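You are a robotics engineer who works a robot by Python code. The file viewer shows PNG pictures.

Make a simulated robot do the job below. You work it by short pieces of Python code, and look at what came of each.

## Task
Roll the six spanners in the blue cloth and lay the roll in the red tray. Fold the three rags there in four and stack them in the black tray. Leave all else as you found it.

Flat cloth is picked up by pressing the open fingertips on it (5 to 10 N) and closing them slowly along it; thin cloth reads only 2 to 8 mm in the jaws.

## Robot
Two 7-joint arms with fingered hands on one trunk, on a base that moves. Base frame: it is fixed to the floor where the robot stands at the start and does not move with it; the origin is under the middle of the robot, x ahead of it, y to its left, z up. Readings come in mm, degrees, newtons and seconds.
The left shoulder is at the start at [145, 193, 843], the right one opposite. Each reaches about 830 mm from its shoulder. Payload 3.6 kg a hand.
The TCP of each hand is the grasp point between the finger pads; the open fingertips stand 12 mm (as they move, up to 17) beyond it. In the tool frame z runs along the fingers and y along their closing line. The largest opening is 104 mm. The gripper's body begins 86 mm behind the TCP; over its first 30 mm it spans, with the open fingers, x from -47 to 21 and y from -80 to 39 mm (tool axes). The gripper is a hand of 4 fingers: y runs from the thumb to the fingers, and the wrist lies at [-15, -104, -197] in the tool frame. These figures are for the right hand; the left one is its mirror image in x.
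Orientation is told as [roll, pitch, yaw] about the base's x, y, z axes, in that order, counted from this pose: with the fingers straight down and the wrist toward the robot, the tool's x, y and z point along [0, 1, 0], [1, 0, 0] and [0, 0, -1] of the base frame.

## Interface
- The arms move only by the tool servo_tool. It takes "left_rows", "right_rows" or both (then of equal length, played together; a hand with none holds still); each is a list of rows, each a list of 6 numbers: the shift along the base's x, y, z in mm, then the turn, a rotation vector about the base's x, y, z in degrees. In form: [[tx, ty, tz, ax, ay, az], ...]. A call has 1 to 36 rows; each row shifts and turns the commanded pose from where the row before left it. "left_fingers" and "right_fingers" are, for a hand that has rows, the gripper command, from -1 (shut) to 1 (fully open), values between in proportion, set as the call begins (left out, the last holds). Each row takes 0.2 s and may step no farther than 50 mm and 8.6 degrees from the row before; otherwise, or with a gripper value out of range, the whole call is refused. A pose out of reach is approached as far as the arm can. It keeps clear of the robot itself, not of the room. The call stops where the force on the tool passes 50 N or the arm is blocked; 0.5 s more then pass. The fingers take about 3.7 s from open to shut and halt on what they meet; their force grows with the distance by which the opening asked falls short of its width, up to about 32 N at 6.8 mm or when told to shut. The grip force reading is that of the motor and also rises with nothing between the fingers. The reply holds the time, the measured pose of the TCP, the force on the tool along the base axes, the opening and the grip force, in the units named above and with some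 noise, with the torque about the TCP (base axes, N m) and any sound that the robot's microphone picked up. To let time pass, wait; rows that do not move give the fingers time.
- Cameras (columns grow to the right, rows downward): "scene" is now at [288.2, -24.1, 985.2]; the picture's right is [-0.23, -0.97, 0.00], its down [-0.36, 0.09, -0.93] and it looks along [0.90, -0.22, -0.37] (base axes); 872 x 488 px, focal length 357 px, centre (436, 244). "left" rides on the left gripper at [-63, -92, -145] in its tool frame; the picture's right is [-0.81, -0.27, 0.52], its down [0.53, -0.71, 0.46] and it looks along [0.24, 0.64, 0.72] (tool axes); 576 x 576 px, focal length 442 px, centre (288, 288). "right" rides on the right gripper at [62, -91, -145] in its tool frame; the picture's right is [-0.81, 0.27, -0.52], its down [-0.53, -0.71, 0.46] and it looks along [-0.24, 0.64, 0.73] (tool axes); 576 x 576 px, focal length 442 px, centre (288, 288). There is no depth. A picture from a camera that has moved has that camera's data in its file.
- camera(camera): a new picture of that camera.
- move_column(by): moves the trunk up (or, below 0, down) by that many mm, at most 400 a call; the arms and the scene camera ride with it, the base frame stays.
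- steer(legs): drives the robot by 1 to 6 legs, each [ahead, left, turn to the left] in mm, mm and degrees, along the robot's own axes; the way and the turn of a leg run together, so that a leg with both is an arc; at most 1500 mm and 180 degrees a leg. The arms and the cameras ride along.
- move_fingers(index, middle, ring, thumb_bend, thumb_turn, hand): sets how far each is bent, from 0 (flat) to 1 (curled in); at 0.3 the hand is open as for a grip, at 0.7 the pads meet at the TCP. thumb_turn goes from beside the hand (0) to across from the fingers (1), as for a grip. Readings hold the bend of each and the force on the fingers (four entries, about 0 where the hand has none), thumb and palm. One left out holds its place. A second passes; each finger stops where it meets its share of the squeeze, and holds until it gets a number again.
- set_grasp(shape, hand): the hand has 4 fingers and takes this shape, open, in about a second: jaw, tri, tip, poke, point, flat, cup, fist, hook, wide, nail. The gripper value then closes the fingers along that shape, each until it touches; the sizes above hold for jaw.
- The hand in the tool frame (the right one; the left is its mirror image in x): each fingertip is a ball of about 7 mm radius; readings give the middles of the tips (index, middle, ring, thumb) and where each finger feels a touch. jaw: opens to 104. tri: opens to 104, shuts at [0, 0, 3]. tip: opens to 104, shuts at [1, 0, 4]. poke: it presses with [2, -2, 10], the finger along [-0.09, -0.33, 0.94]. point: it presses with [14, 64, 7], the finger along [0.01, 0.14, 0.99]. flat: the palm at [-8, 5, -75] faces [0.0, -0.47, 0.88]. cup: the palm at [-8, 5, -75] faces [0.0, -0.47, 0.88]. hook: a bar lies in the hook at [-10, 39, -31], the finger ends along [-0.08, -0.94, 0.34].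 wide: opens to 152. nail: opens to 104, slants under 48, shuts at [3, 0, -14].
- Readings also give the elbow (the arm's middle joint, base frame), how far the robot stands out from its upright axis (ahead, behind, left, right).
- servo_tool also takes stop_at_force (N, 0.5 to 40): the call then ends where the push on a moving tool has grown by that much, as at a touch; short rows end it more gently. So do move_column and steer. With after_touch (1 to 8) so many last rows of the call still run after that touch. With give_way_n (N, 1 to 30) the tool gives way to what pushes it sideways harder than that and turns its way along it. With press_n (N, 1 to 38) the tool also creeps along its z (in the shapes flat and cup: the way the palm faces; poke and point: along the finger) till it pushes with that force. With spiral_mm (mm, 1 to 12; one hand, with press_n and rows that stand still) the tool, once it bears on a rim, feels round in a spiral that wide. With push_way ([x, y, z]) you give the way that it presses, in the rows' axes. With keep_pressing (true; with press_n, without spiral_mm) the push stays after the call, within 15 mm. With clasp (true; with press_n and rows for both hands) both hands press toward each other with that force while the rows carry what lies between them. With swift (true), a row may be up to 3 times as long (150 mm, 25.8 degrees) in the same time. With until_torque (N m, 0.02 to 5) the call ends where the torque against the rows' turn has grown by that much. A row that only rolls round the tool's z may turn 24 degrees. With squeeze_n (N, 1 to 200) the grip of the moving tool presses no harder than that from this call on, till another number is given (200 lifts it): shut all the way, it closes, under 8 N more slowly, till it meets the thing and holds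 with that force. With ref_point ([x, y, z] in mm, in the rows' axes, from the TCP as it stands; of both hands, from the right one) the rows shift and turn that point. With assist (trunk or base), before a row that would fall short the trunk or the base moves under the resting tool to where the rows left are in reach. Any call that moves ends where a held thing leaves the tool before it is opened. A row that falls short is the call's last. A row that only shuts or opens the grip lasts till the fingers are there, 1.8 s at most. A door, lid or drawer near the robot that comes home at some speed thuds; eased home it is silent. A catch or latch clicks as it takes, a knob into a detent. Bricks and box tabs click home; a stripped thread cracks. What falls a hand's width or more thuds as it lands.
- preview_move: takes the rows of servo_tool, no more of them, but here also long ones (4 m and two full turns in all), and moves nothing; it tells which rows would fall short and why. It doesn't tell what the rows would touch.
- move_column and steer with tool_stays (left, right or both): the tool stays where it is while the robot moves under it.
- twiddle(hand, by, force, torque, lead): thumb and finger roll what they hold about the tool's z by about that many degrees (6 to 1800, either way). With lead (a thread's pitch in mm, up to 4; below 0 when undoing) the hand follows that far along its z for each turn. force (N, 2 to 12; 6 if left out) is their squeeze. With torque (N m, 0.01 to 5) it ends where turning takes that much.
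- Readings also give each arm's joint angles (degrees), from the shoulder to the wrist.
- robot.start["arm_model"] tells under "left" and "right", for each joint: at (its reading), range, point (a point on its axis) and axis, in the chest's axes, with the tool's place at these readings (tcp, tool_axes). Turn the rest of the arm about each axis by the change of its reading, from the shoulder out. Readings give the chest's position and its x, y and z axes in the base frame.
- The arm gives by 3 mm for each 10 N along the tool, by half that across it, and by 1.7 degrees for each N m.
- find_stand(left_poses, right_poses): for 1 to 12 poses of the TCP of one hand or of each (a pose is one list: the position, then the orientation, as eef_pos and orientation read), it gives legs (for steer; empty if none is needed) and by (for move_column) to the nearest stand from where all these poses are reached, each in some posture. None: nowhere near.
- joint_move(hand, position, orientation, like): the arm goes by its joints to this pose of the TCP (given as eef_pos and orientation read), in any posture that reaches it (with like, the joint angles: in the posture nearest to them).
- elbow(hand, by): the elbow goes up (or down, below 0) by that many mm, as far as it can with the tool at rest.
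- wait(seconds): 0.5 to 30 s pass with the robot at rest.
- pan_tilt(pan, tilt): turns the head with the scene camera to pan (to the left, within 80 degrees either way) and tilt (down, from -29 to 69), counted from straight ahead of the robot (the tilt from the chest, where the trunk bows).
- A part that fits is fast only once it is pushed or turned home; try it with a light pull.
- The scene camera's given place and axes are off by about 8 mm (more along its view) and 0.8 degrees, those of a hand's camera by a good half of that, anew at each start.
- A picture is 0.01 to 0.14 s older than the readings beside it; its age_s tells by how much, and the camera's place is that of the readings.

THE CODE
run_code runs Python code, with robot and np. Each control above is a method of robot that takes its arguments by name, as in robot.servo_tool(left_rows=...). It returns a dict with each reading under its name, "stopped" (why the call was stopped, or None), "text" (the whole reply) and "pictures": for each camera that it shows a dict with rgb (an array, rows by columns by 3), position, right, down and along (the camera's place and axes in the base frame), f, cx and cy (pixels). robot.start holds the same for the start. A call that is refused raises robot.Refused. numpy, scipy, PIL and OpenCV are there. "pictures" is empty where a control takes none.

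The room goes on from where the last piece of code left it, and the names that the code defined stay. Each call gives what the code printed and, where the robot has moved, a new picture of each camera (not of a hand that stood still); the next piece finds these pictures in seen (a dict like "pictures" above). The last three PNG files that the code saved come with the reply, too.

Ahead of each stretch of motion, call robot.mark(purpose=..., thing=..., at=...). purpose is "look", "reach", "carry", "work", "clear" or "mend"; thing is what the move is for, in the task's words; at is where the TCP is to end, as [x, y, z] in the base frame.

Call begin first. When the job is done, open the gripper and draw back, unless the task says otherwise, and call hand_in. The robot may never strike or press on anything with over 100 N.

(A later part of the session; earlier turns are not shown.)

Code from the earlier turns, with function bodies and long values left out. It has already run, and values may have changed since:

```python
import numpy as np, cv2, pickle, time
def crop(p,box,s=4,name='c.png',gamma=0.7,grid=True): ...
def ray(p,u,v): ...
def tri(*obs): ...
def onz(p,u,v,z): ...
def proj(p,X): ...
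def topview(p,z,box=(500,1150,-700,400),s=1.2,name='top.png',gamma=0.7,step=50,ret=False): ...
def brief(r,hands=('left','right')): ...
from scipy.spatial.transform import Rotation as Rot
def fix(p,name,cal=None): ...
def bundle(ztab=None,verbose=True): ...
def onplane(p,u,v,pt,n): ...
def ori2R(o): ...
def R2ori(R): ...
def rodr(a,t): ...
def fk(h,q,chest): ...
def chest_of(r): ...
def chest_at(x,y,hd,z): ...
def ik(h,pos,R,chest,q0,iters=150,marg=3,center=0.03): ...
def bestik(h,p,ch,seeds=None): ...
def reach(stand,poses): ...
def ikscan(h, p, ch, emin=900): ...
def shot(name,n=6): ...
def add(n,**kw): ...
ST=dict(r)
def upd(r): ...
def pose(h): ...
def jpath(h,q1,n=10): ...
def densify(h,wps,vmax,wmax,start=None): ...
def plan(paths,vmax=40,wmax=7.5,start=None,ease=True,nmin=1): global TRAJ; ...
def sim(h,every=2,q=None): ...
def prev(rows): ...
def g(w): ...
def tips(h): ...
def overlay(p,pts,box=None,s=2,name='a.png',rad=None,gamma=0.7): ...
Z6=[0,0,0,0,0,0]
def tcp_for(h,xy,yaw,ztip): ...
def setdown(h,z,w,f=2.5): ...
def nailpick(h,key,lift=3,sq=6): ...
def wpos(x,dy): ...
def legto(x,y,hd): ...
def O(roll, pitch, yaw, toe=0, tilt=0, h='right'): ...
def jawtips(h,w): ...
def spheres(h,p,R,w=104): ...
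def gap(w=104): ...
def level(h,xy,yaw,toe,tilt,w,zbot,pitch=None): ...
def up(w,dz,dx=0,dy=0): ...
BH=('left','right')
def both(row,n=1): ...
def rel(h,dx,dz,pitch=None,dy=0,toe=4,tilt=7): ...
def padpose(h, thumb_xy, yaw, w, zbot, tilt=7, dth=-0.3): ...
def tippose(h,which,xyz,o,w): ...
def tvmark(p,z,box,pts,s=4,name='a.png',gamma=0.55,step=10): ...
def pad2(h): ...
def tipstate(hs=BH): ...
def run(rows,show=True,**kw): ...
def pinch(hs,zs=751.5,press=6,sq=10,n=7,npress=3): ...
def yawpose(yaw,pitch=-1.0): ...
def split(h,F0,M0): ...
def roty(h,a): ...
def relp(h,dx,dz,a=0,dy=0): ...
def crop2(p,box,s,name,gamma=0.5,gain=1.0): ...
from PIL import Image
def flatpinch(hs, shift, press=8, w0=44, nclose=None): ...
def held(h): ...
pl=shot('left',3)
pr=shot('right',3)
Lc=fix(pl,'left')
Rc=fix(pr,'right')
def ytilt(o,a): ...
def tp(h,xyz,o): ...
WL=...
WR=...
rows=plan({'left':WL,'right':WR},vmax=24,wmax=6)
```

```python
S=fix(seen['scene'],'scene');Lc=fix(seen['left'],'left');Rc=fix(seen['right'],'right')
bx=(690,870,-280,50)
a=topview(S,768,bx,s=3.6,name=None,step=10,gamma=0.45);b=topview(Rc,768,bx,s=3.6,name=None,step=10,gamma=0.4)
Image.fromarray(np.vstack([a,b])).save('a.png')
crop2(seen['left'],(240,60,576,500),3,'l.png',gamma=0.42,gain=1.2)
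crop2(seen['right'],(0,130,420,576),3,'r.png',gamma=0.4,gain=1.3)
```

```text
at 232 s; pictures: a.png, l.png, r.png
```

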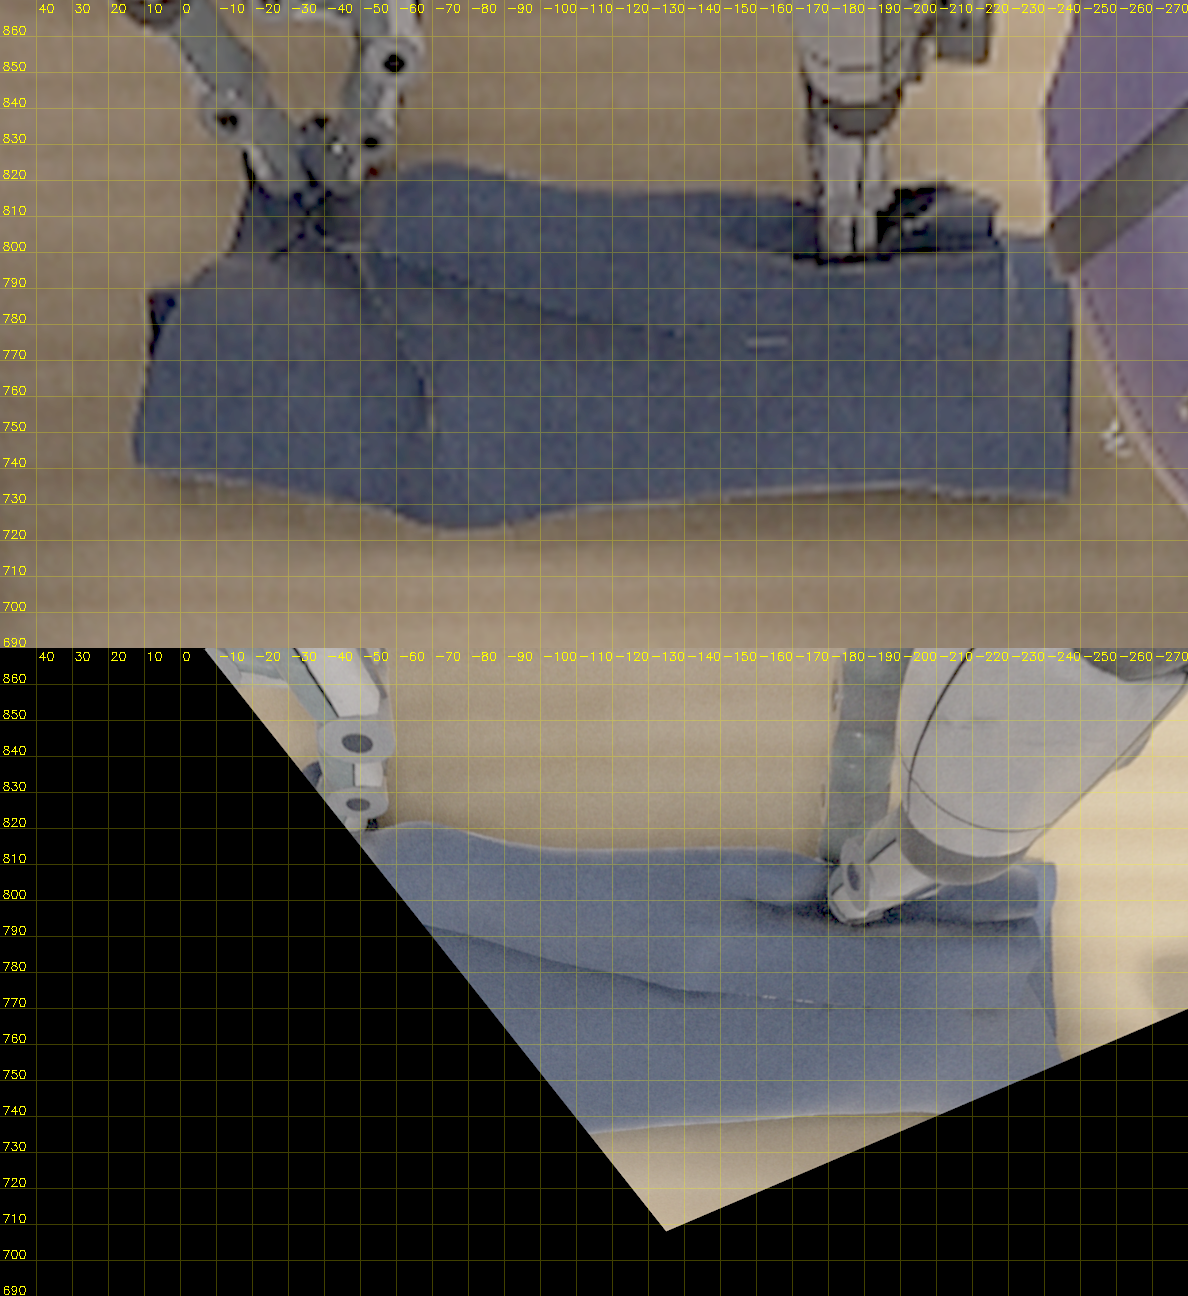

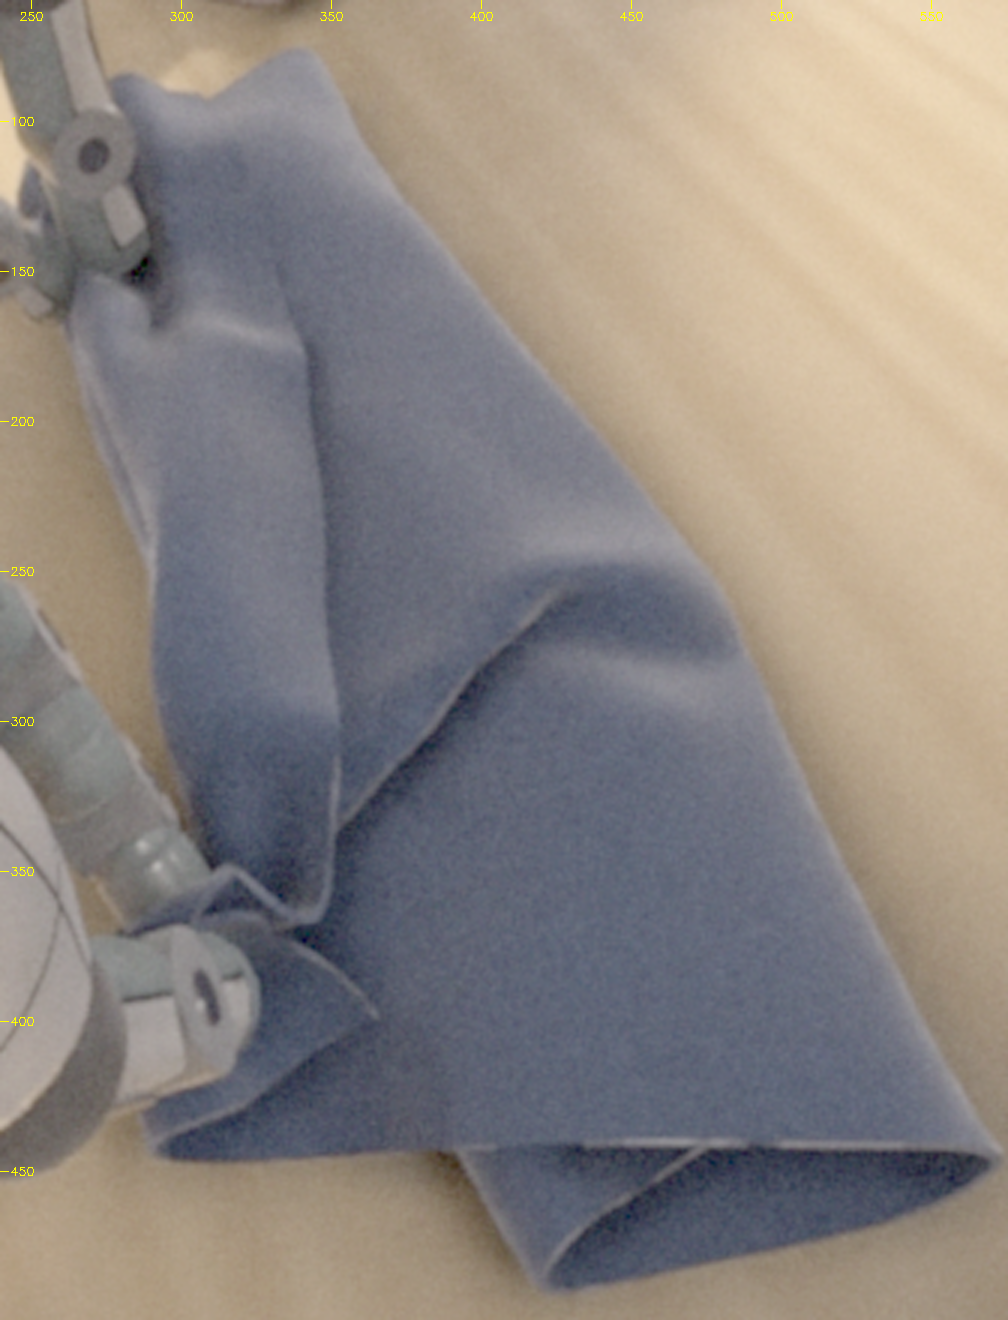

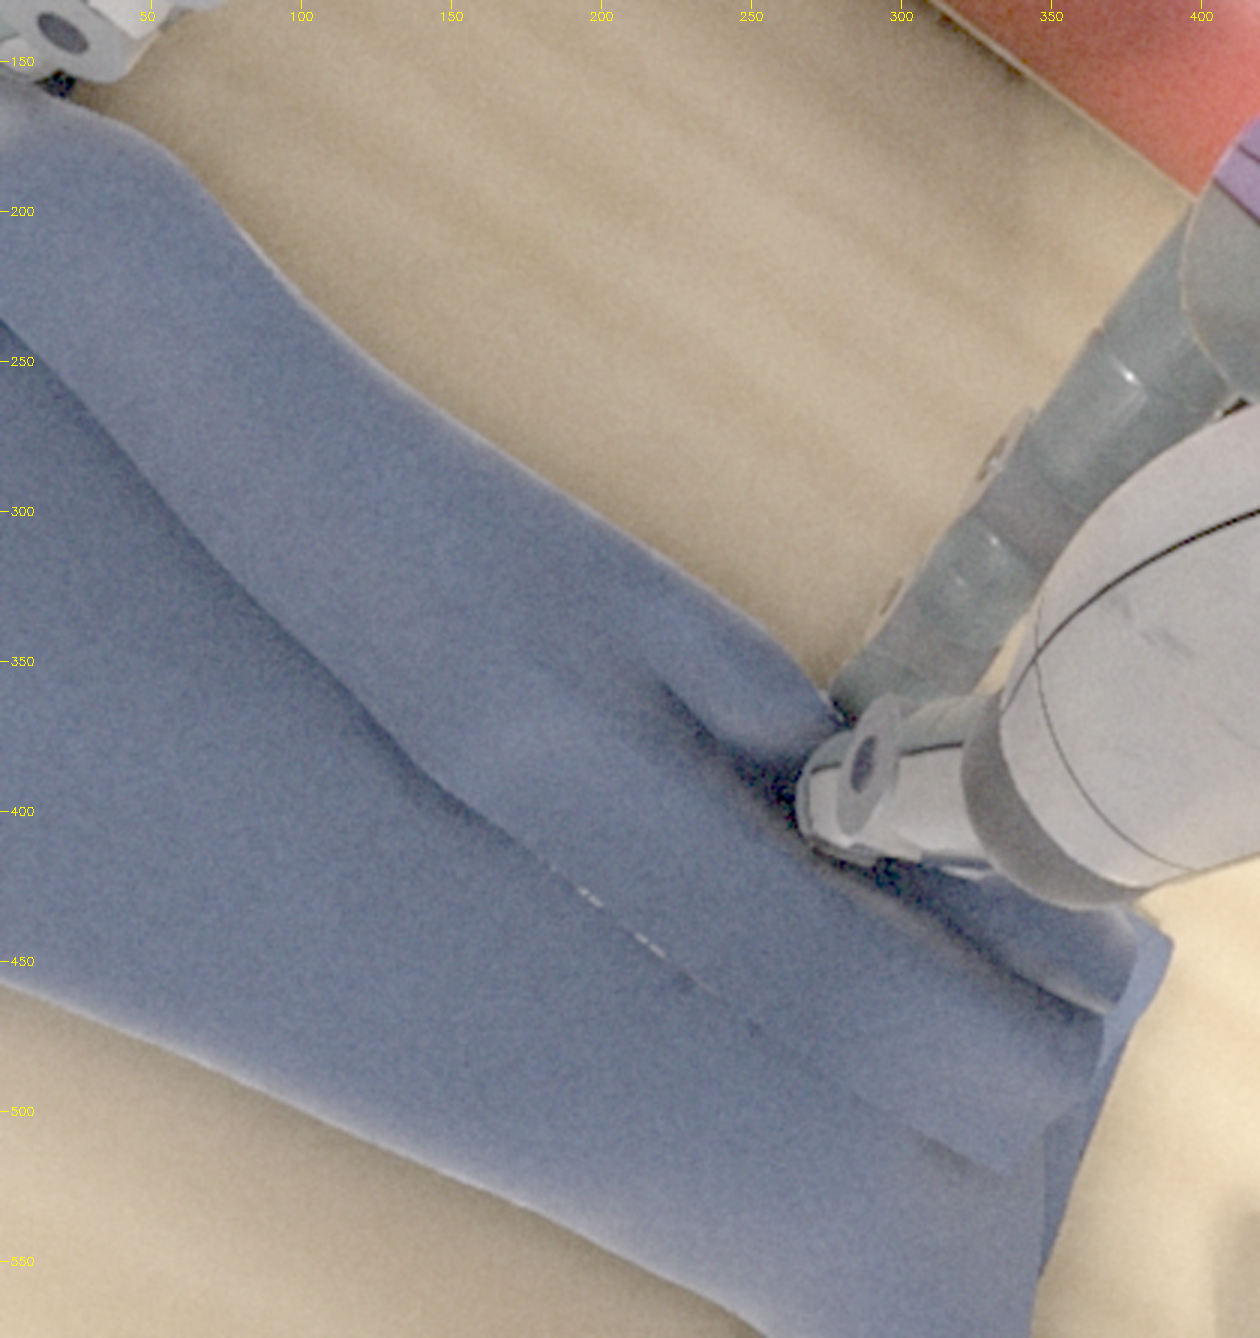

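```python
HL=level('left',(732,-62),3.6,10,9,104,800);HR=level('right',(737,-178),3.6,10,9,104,800)
print(np.round(HL,1),np.round(HR,1))
for h,w in (('left',HL),('right',HR)): print((np.array(w[:3])+jawtips(h,104)@ori2R(w[3:]).T).round(0))
pL=pose('left')[0];pR=pose('right')[0]
oL0=list(ST['left_orientation']);oR0=list(ST['right_orientation'])
st={'left':(pL+[2,0,0],pose('left')[1]),'right':(pR+[6,0,2],pose('right')[1])}
rows=plan({'left':[[pL[0]+2,pL[1]+2,pL[2]+38]+ytilt(yawpose(-76,1),12),[780,-42,832]+O(0,2,-42,0,6,'left'),HL],'right':[[pR[0]+8,pR[1],pR[2]+36]+ytilt(yawpose(6,0),12),[780,-183,828]+O(0,5,10,0,7,'right'),HR]},vmax=35,wmax=8)
gap(104);sim('left',3);sim('right',3)
```

```text
[ 7.320e+02 -6.200e+01  8.129e+02 -9.100e+00 -3.000e-01 -6.300e+00] [ 7.370e+02 -1.780e+02  8.129e+02  9.100e+00 -3.000e-01  1.350e+01]
[[790. -75. 810.]
 [792. -58. 807.]
 [795. -41. 809.]
 [673. -56. 809.]]
[[ 793. -158.  810.]
 [ 797. -174.  807.]
 [ 802. -191.  809.]
 [ 679. -191.  809.]]
min gap between hands 30 mm at row 11, end 30
3 tcp [823. -36. 819.] e0 [ 70.  32. -56.  82.  80. -68. -34.] wr [ 834.   68. 1017.] el [ 584.  213. 1030.]
6 tcp [782. -42. 832.] e0 [ 60.  41. -55. 109.  54. -60.   8.] wr [ 735.   51. 1030.] el [ 530.  255. 1020.]
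9 tcp [748. -53. 824.] e0 [ 48.  40. -52. 122.  26. -67.  42.] wr [ 663.   19. 1018.] el [487. 247. 987.]
11 tcp [732. -62. 813.] e0 [ 41.  36. -52. 125.  12. -73.  56.] wr [ 632.   -5. 1005.] el [465. 228. 964.]
3 tcp [ 813. -185.  820.] e0 [ 45.  17. -33. 108.  14. -91.  35.] wr [ 749. -217. 1032.] el [ 542. -397.  938.]
6 tcp [ 781. -183.  828.] e0 [ 39.  23. -34. 118.  15. -86.  38.] wr [ 703. -236. 1031.] el [ 511. -429.  934.]
9 tcp [ 752. -180.  822.] e0 [ 33.  27. -36. 124.  13. -79.  40.] wr [ 665. -244. 1017.] el [ 481. -451.  934.]
11 tcp [ 737. -178.  813.] e0 [ 29.  29. -37. 126.  11. -75.  41.] wr [ 645. -247. 1005.] el [ 464. -461.  934.]
at 232 s; pictures: none, as the robot has not moved
```

```python
robot.mark(purpose='reach',thing='the turned-back edge of the blue cloth',at=[float(v) for v in HR[:3]])
pre={'left_rows':[Z6,[1,0,0,0,0,0],[1,0,1,0,0,0]],'right_rows':[[2,0,0,0,0,0],[3,0,0,0,0,0],[3,0,1,0,0,0]]}
st={'left':(pL+[2,0,1],pose('left')[1]),'right':(pR+[8,0,1],pose('right')[1])}
rows=plan({'left':[[pL[0]+4,pL[1]+2,pL[2]+38]+ytilt(yawpose(-76,1),12),[780,-42,832]+O(0,2,-42,0,6,'left'),HL],'right':[[pR[0]+12,pR[1],pR[2]+36]+ytilt(yawpose(6,0),12),[780,-183,828]+O(0,5,10,0,7,'right'),HR]},vmax=35,wmax=8,start=st)
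rows={k:pre[k]+rows[k] for k in rows}
r=run(rows,left_fingers=1,right_fingers=1)
for h in BH: upd(robot.set_grasp(shape='jaw',hand=h))
tipstate()
```

```text
stopped: None clock 235.9
  left pos [731.9, -61.8, 813.4] ori [-9.1, -0.1, -6.2] F [-0.6, 0.5, 0.2] w 104.0 gf 0.1 ff [0.0, 0.0, 0.0, 0.0, 0.0, 0.0] q [39.4, 35.1, -49.6, 124.8, 11.9, -73.7, 53.5]
  right pos [736.6, -177.4, 813.2] ori [8.9, -0.5, 13.5] F [0.1, -0.2, -0.2] w 91.1 gf 0.1 ff [0.1, 0.0, 0.0, 0.1, 0.0, 0.0] q [24.1, 22.3, -30.1, 126.0, 8.7, -76.3, 32.7]
   left w 101.4 gf 0.0 d 118.2 [-6.2 58.5  3.3] [  0.4 -59.5   2. ] z [810.8 810.9] F [-0.1, 0.2, 0.0]
   right w 96.2 gf 0.0 d 116.7 [ 6.5 57.5  3. ] [  0.1 -59.    1.5] z [811.6 811.1] F [-0.2, 0.0, -0.1]
at 238 s; pictures: scene, right, left
```

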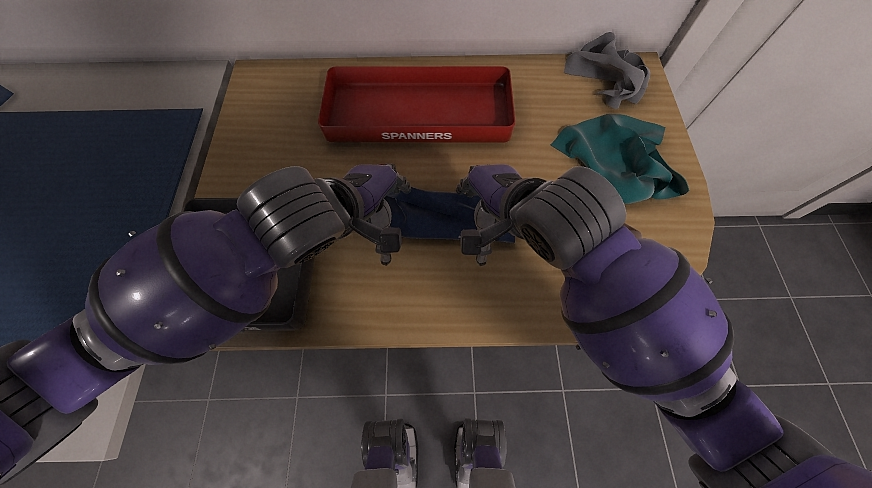

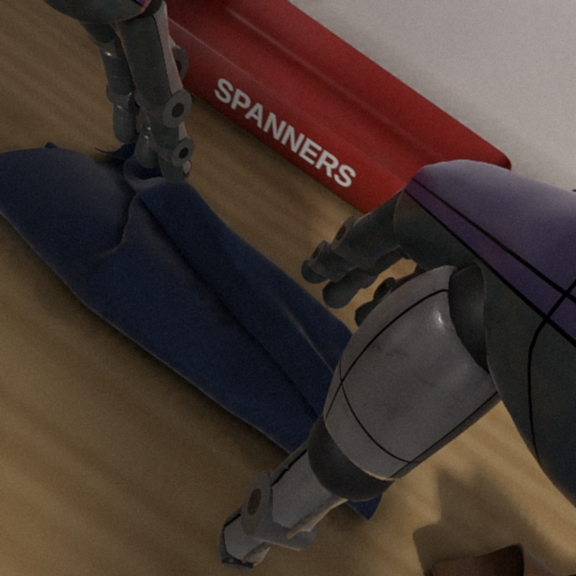

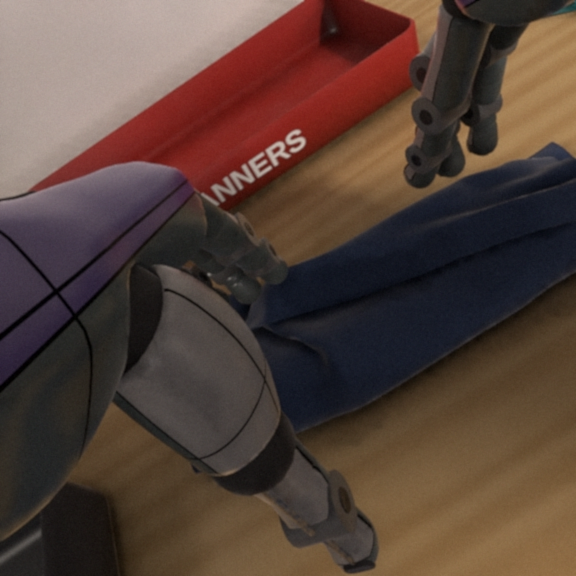

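```python
S=fix(seen['scene'],'scene');Lc=fix(seen['left'],'left');Rc=fix(seen['right'],'right')
bx=(700,850,-270,40)
ims=[topview(p,772,bx,s=3.6,name=None,step=10,gamma=0.4) for p in (Lc,Rc,S)]
Image.fromarray(np.vstack(ims)).save('a.png')
crop2(seen['left'],(220,120,576,450),3.4,'l.png',gamma=0.42,gain=1.3)
crop2(seen['right'],(0,120,400,530),3,'r.png',gamma=0.4,gain=1.4)
```

```text
at 238 s; pictures: a.png, l.png, r.png
```

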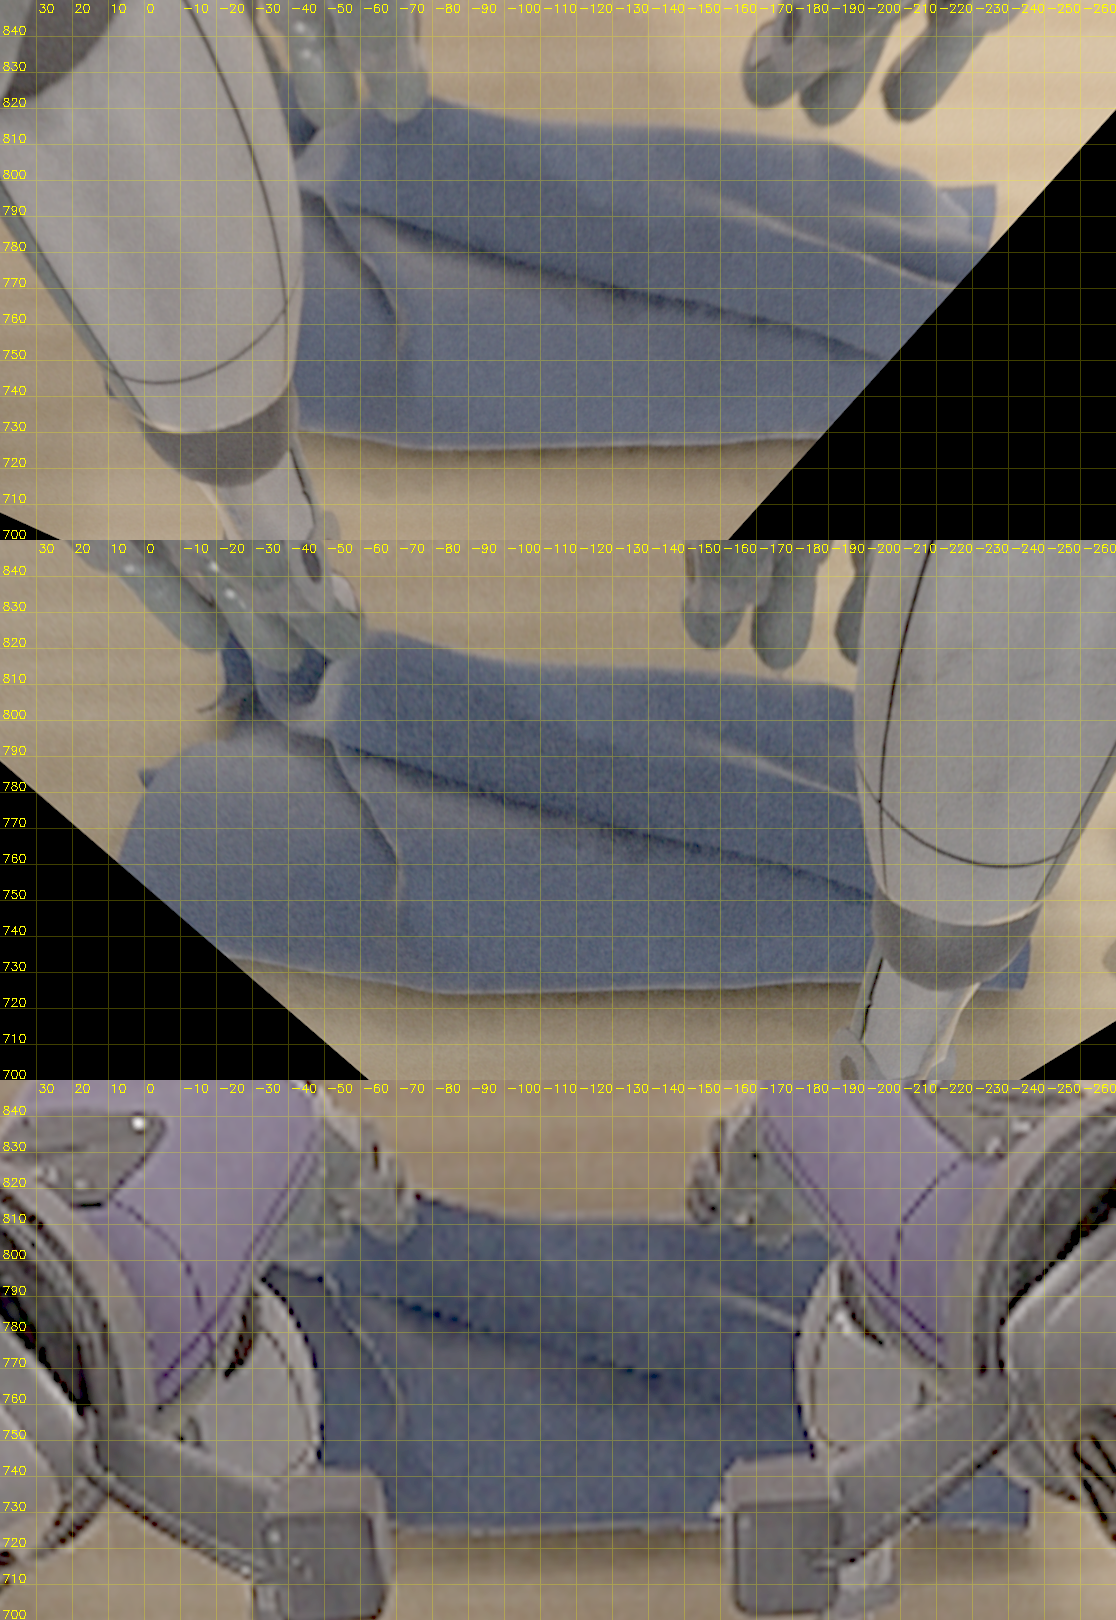

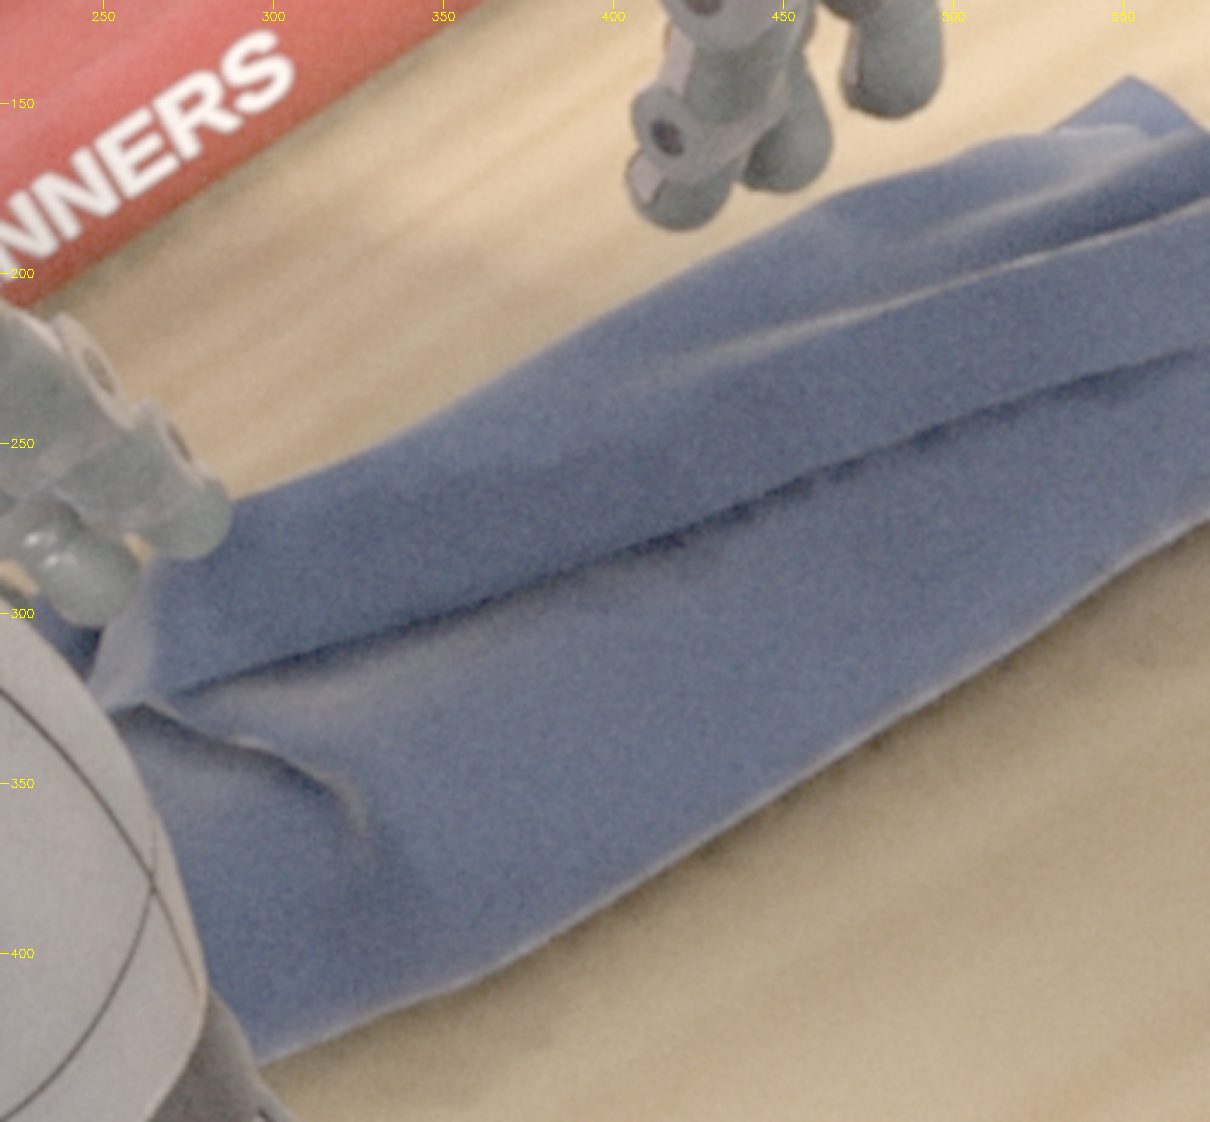

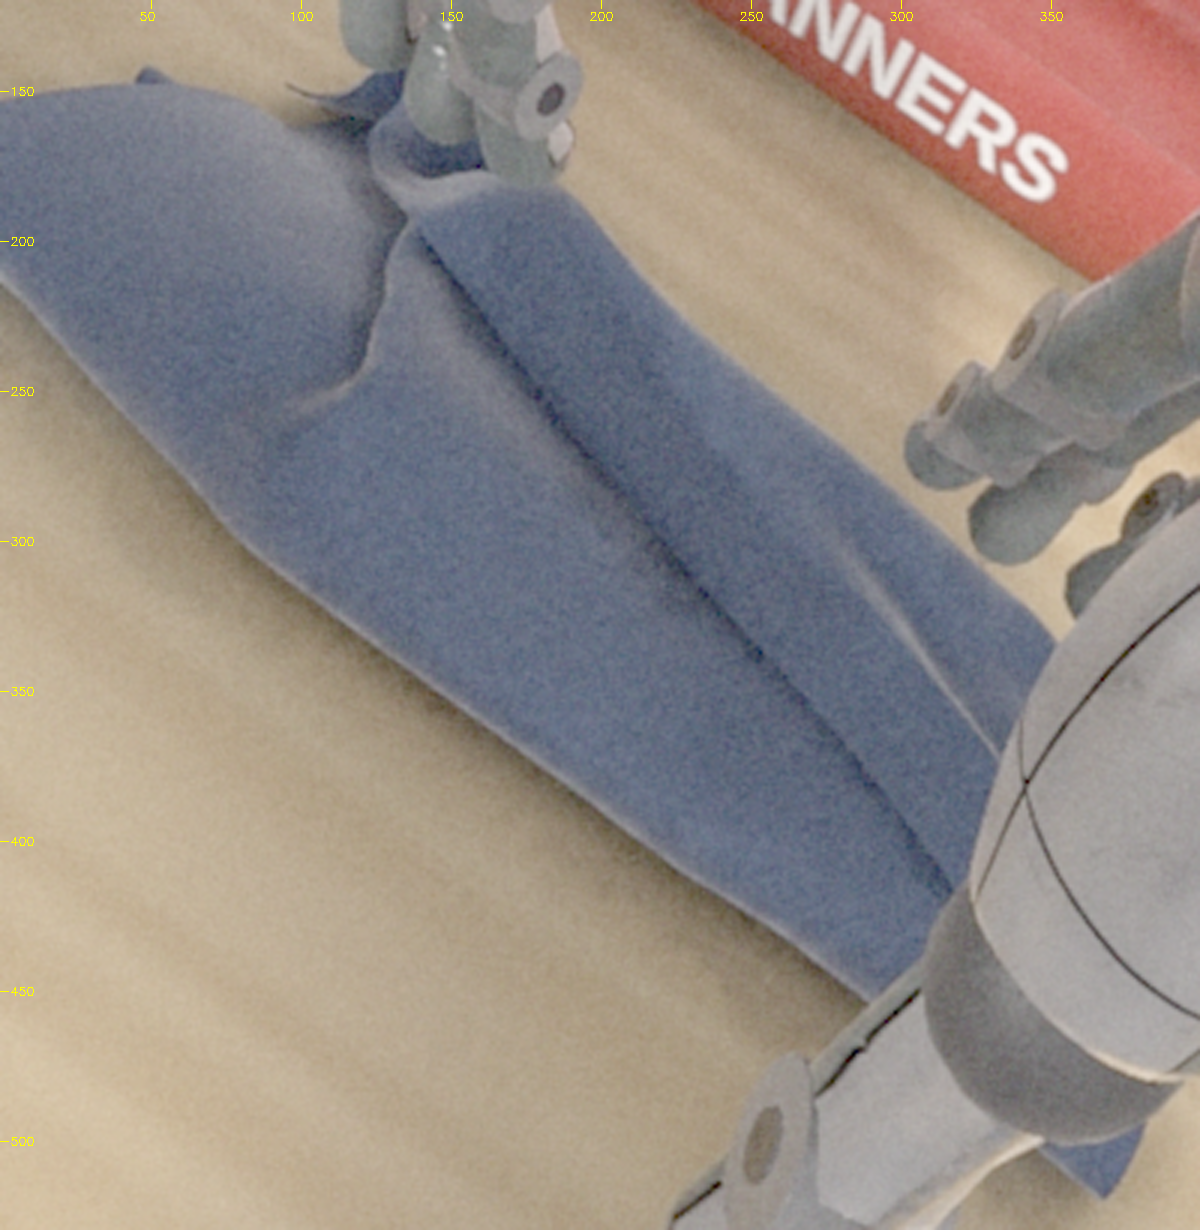

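```python
robot.mark(purpose='work',thing='the turned-back edge of the blue cloth (smooth it forward)',at=[785,-175,764])
A_R=[714,-179,791]+HR[3:];A_L=[740,-63,780]+HL[3:]
run(plan({'left':[A_L],'right':[A_R]},vmax=14,nmin=3),show=False)
u=np.array([np.cos(np.radians(3.6)),np.sin(np.radians(3.6)),0])
sR=[0,0,2]+[5]*5+[2.6]*6+[5.2]*5+[2]
sL=[0,0,0]+[1.5]*5+[2.6]*6+[4.2]*5+[2]
rows={'right_rows':[list(u*s)+[0,0,0] for s in sR],'left_rows':[list(u*s)+[0,0,0] for s in sL]}
r=run(rows,press_n=3,push_way=[0,0,-1]);tipstate()
for h in BH: print(tips(h).round(0))
pL=pose('left')[0];pR=pose('right')[0]
run(plan({'left':[[pL[0]+1,pL[1],pL[2]+18]+HL[3:],[pL[0]-8,pL[1],pL[2]+32]+HL[3:]],'right':[[pR[0]+1,pR[1],pR[2]+18]+HR[3:],[pR[0]-8,pR[1],pR[2]+32]+HR[3:]]},vmax=14))
```

```text
stopped: None clock 243.7
  right pos [784.7, -174.7, 764.4] ori [9.4, -0.5, 13.5] F [-0.1, -0.2, -0.2] w 97.4 gf 0.0 ff [0.1, 0.0, 0.0, 0.1, 0.1, 0.0] q [28.9, 19.9, -30.2, 109.9, 11.1, -65.6, 29.5]
  left pos [785.9, -60.5, 764.3] ori [-9.1, -0.6, -6.2] F [-1.7, 0.1, 3.4] w 101.6 gf 0.0 ff [0.0, 0.0, 0.1, 0.0, 0.0, 0.0] q [42.7, 30.2, -49.9, 107.6, 13.1, -62.5, 48.9]
   left w 101.6 gf 0.0 d 118.2 [-6.2 58.5  3.3] [  0.4 -59.5   2. ] z [762.6 761.6] F [-1.7, 0.1, 3.4]
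   right w 97.4 gf 0.0 d 117.0 [ 6.5 57.5  3. ] [ -0.1 -59.3   0.5] z [763.  763.4] F [-0.1, -0.2, -0.2]
[[843. -73. 763.]
 [845. -57. 759.]
 [848. -40. 760.]
 [727. -54. 762.]]
[[ 839. -155.  763.]
 [ 845. -170.  760.]
 [ 848. -187.  760.]
 [ 727. -189.  763.]]
stopped: None clock 245.0
  left pos [777.5, -59.7, 794.6] ori [-9.1, -0.3, -6.1] F [-0.4, 0.2, 0.0] w 101.4 gf 0.1 ff [0.1, 0.1, 0.0, 0.0, 0.0, 0.0] q [43.3, 31.6, -48.6, 113.9, 14.8, -68.4, 49.3]
  right pos [776.5, -175.1, 796.2] ori [9.0, 0.0, 13.4] F [0.0, 0.0, -0.3] w 97.4 gf 0.0 ff [0.0, 0.0, 0.0, 0.0, 0.0, 0.0] q [29.5, 20.4, -29.6, 116.3, 11.6, -72.8, 30.3]
at 245 s; pictures: scene, right, left
```

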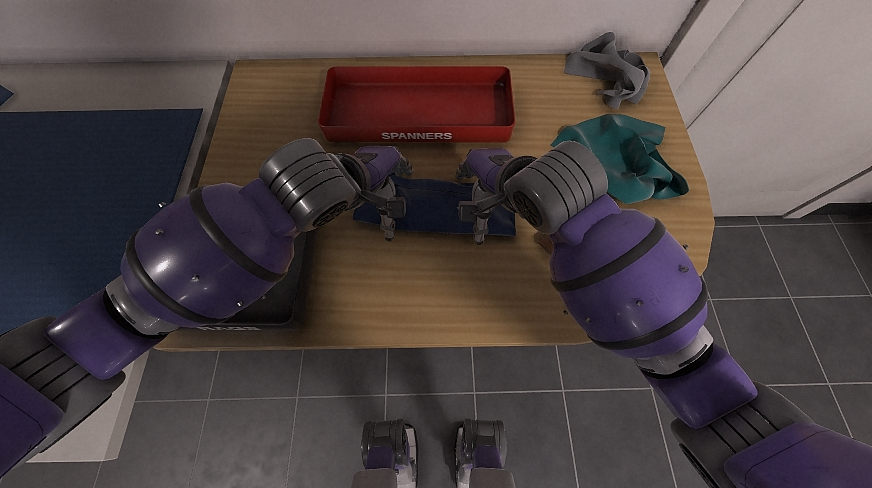

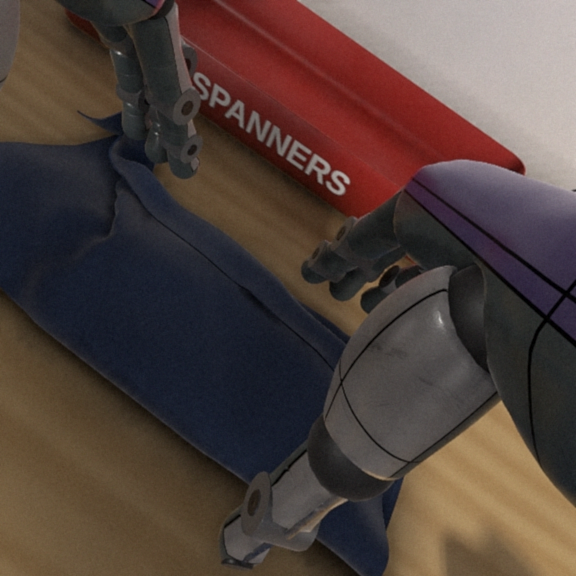

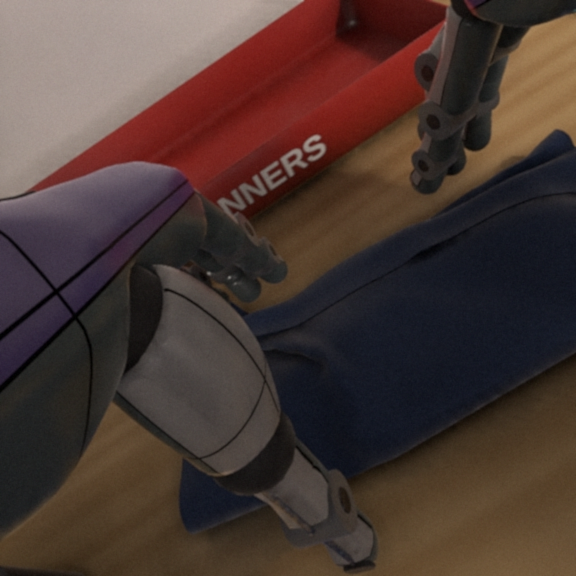

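```python
S=fix(seen['scene'],'scene');Lc=fix(seen['left'],'left');Rc=fix(seen['right'],'right')
bx=(715,875,-270,40)
ims=[topview(p,765,bx,s=3.6,name=None,step=10,gamma=0.4) for p in (Lc,Rc,S)]
Image.fromarray(np.vstack(ims)).save('a.png')
crop2(seen['left'],(220,110,576,400),3.6,'l.png',gamma=0.42,gain=1.3)
crop2(seen['right'],(40,90,400,430),3.4,'r.png',gamma=0.4,gain=1.4)
```

```text
at 245 s; pictures: a.png, l.png, r.png
```

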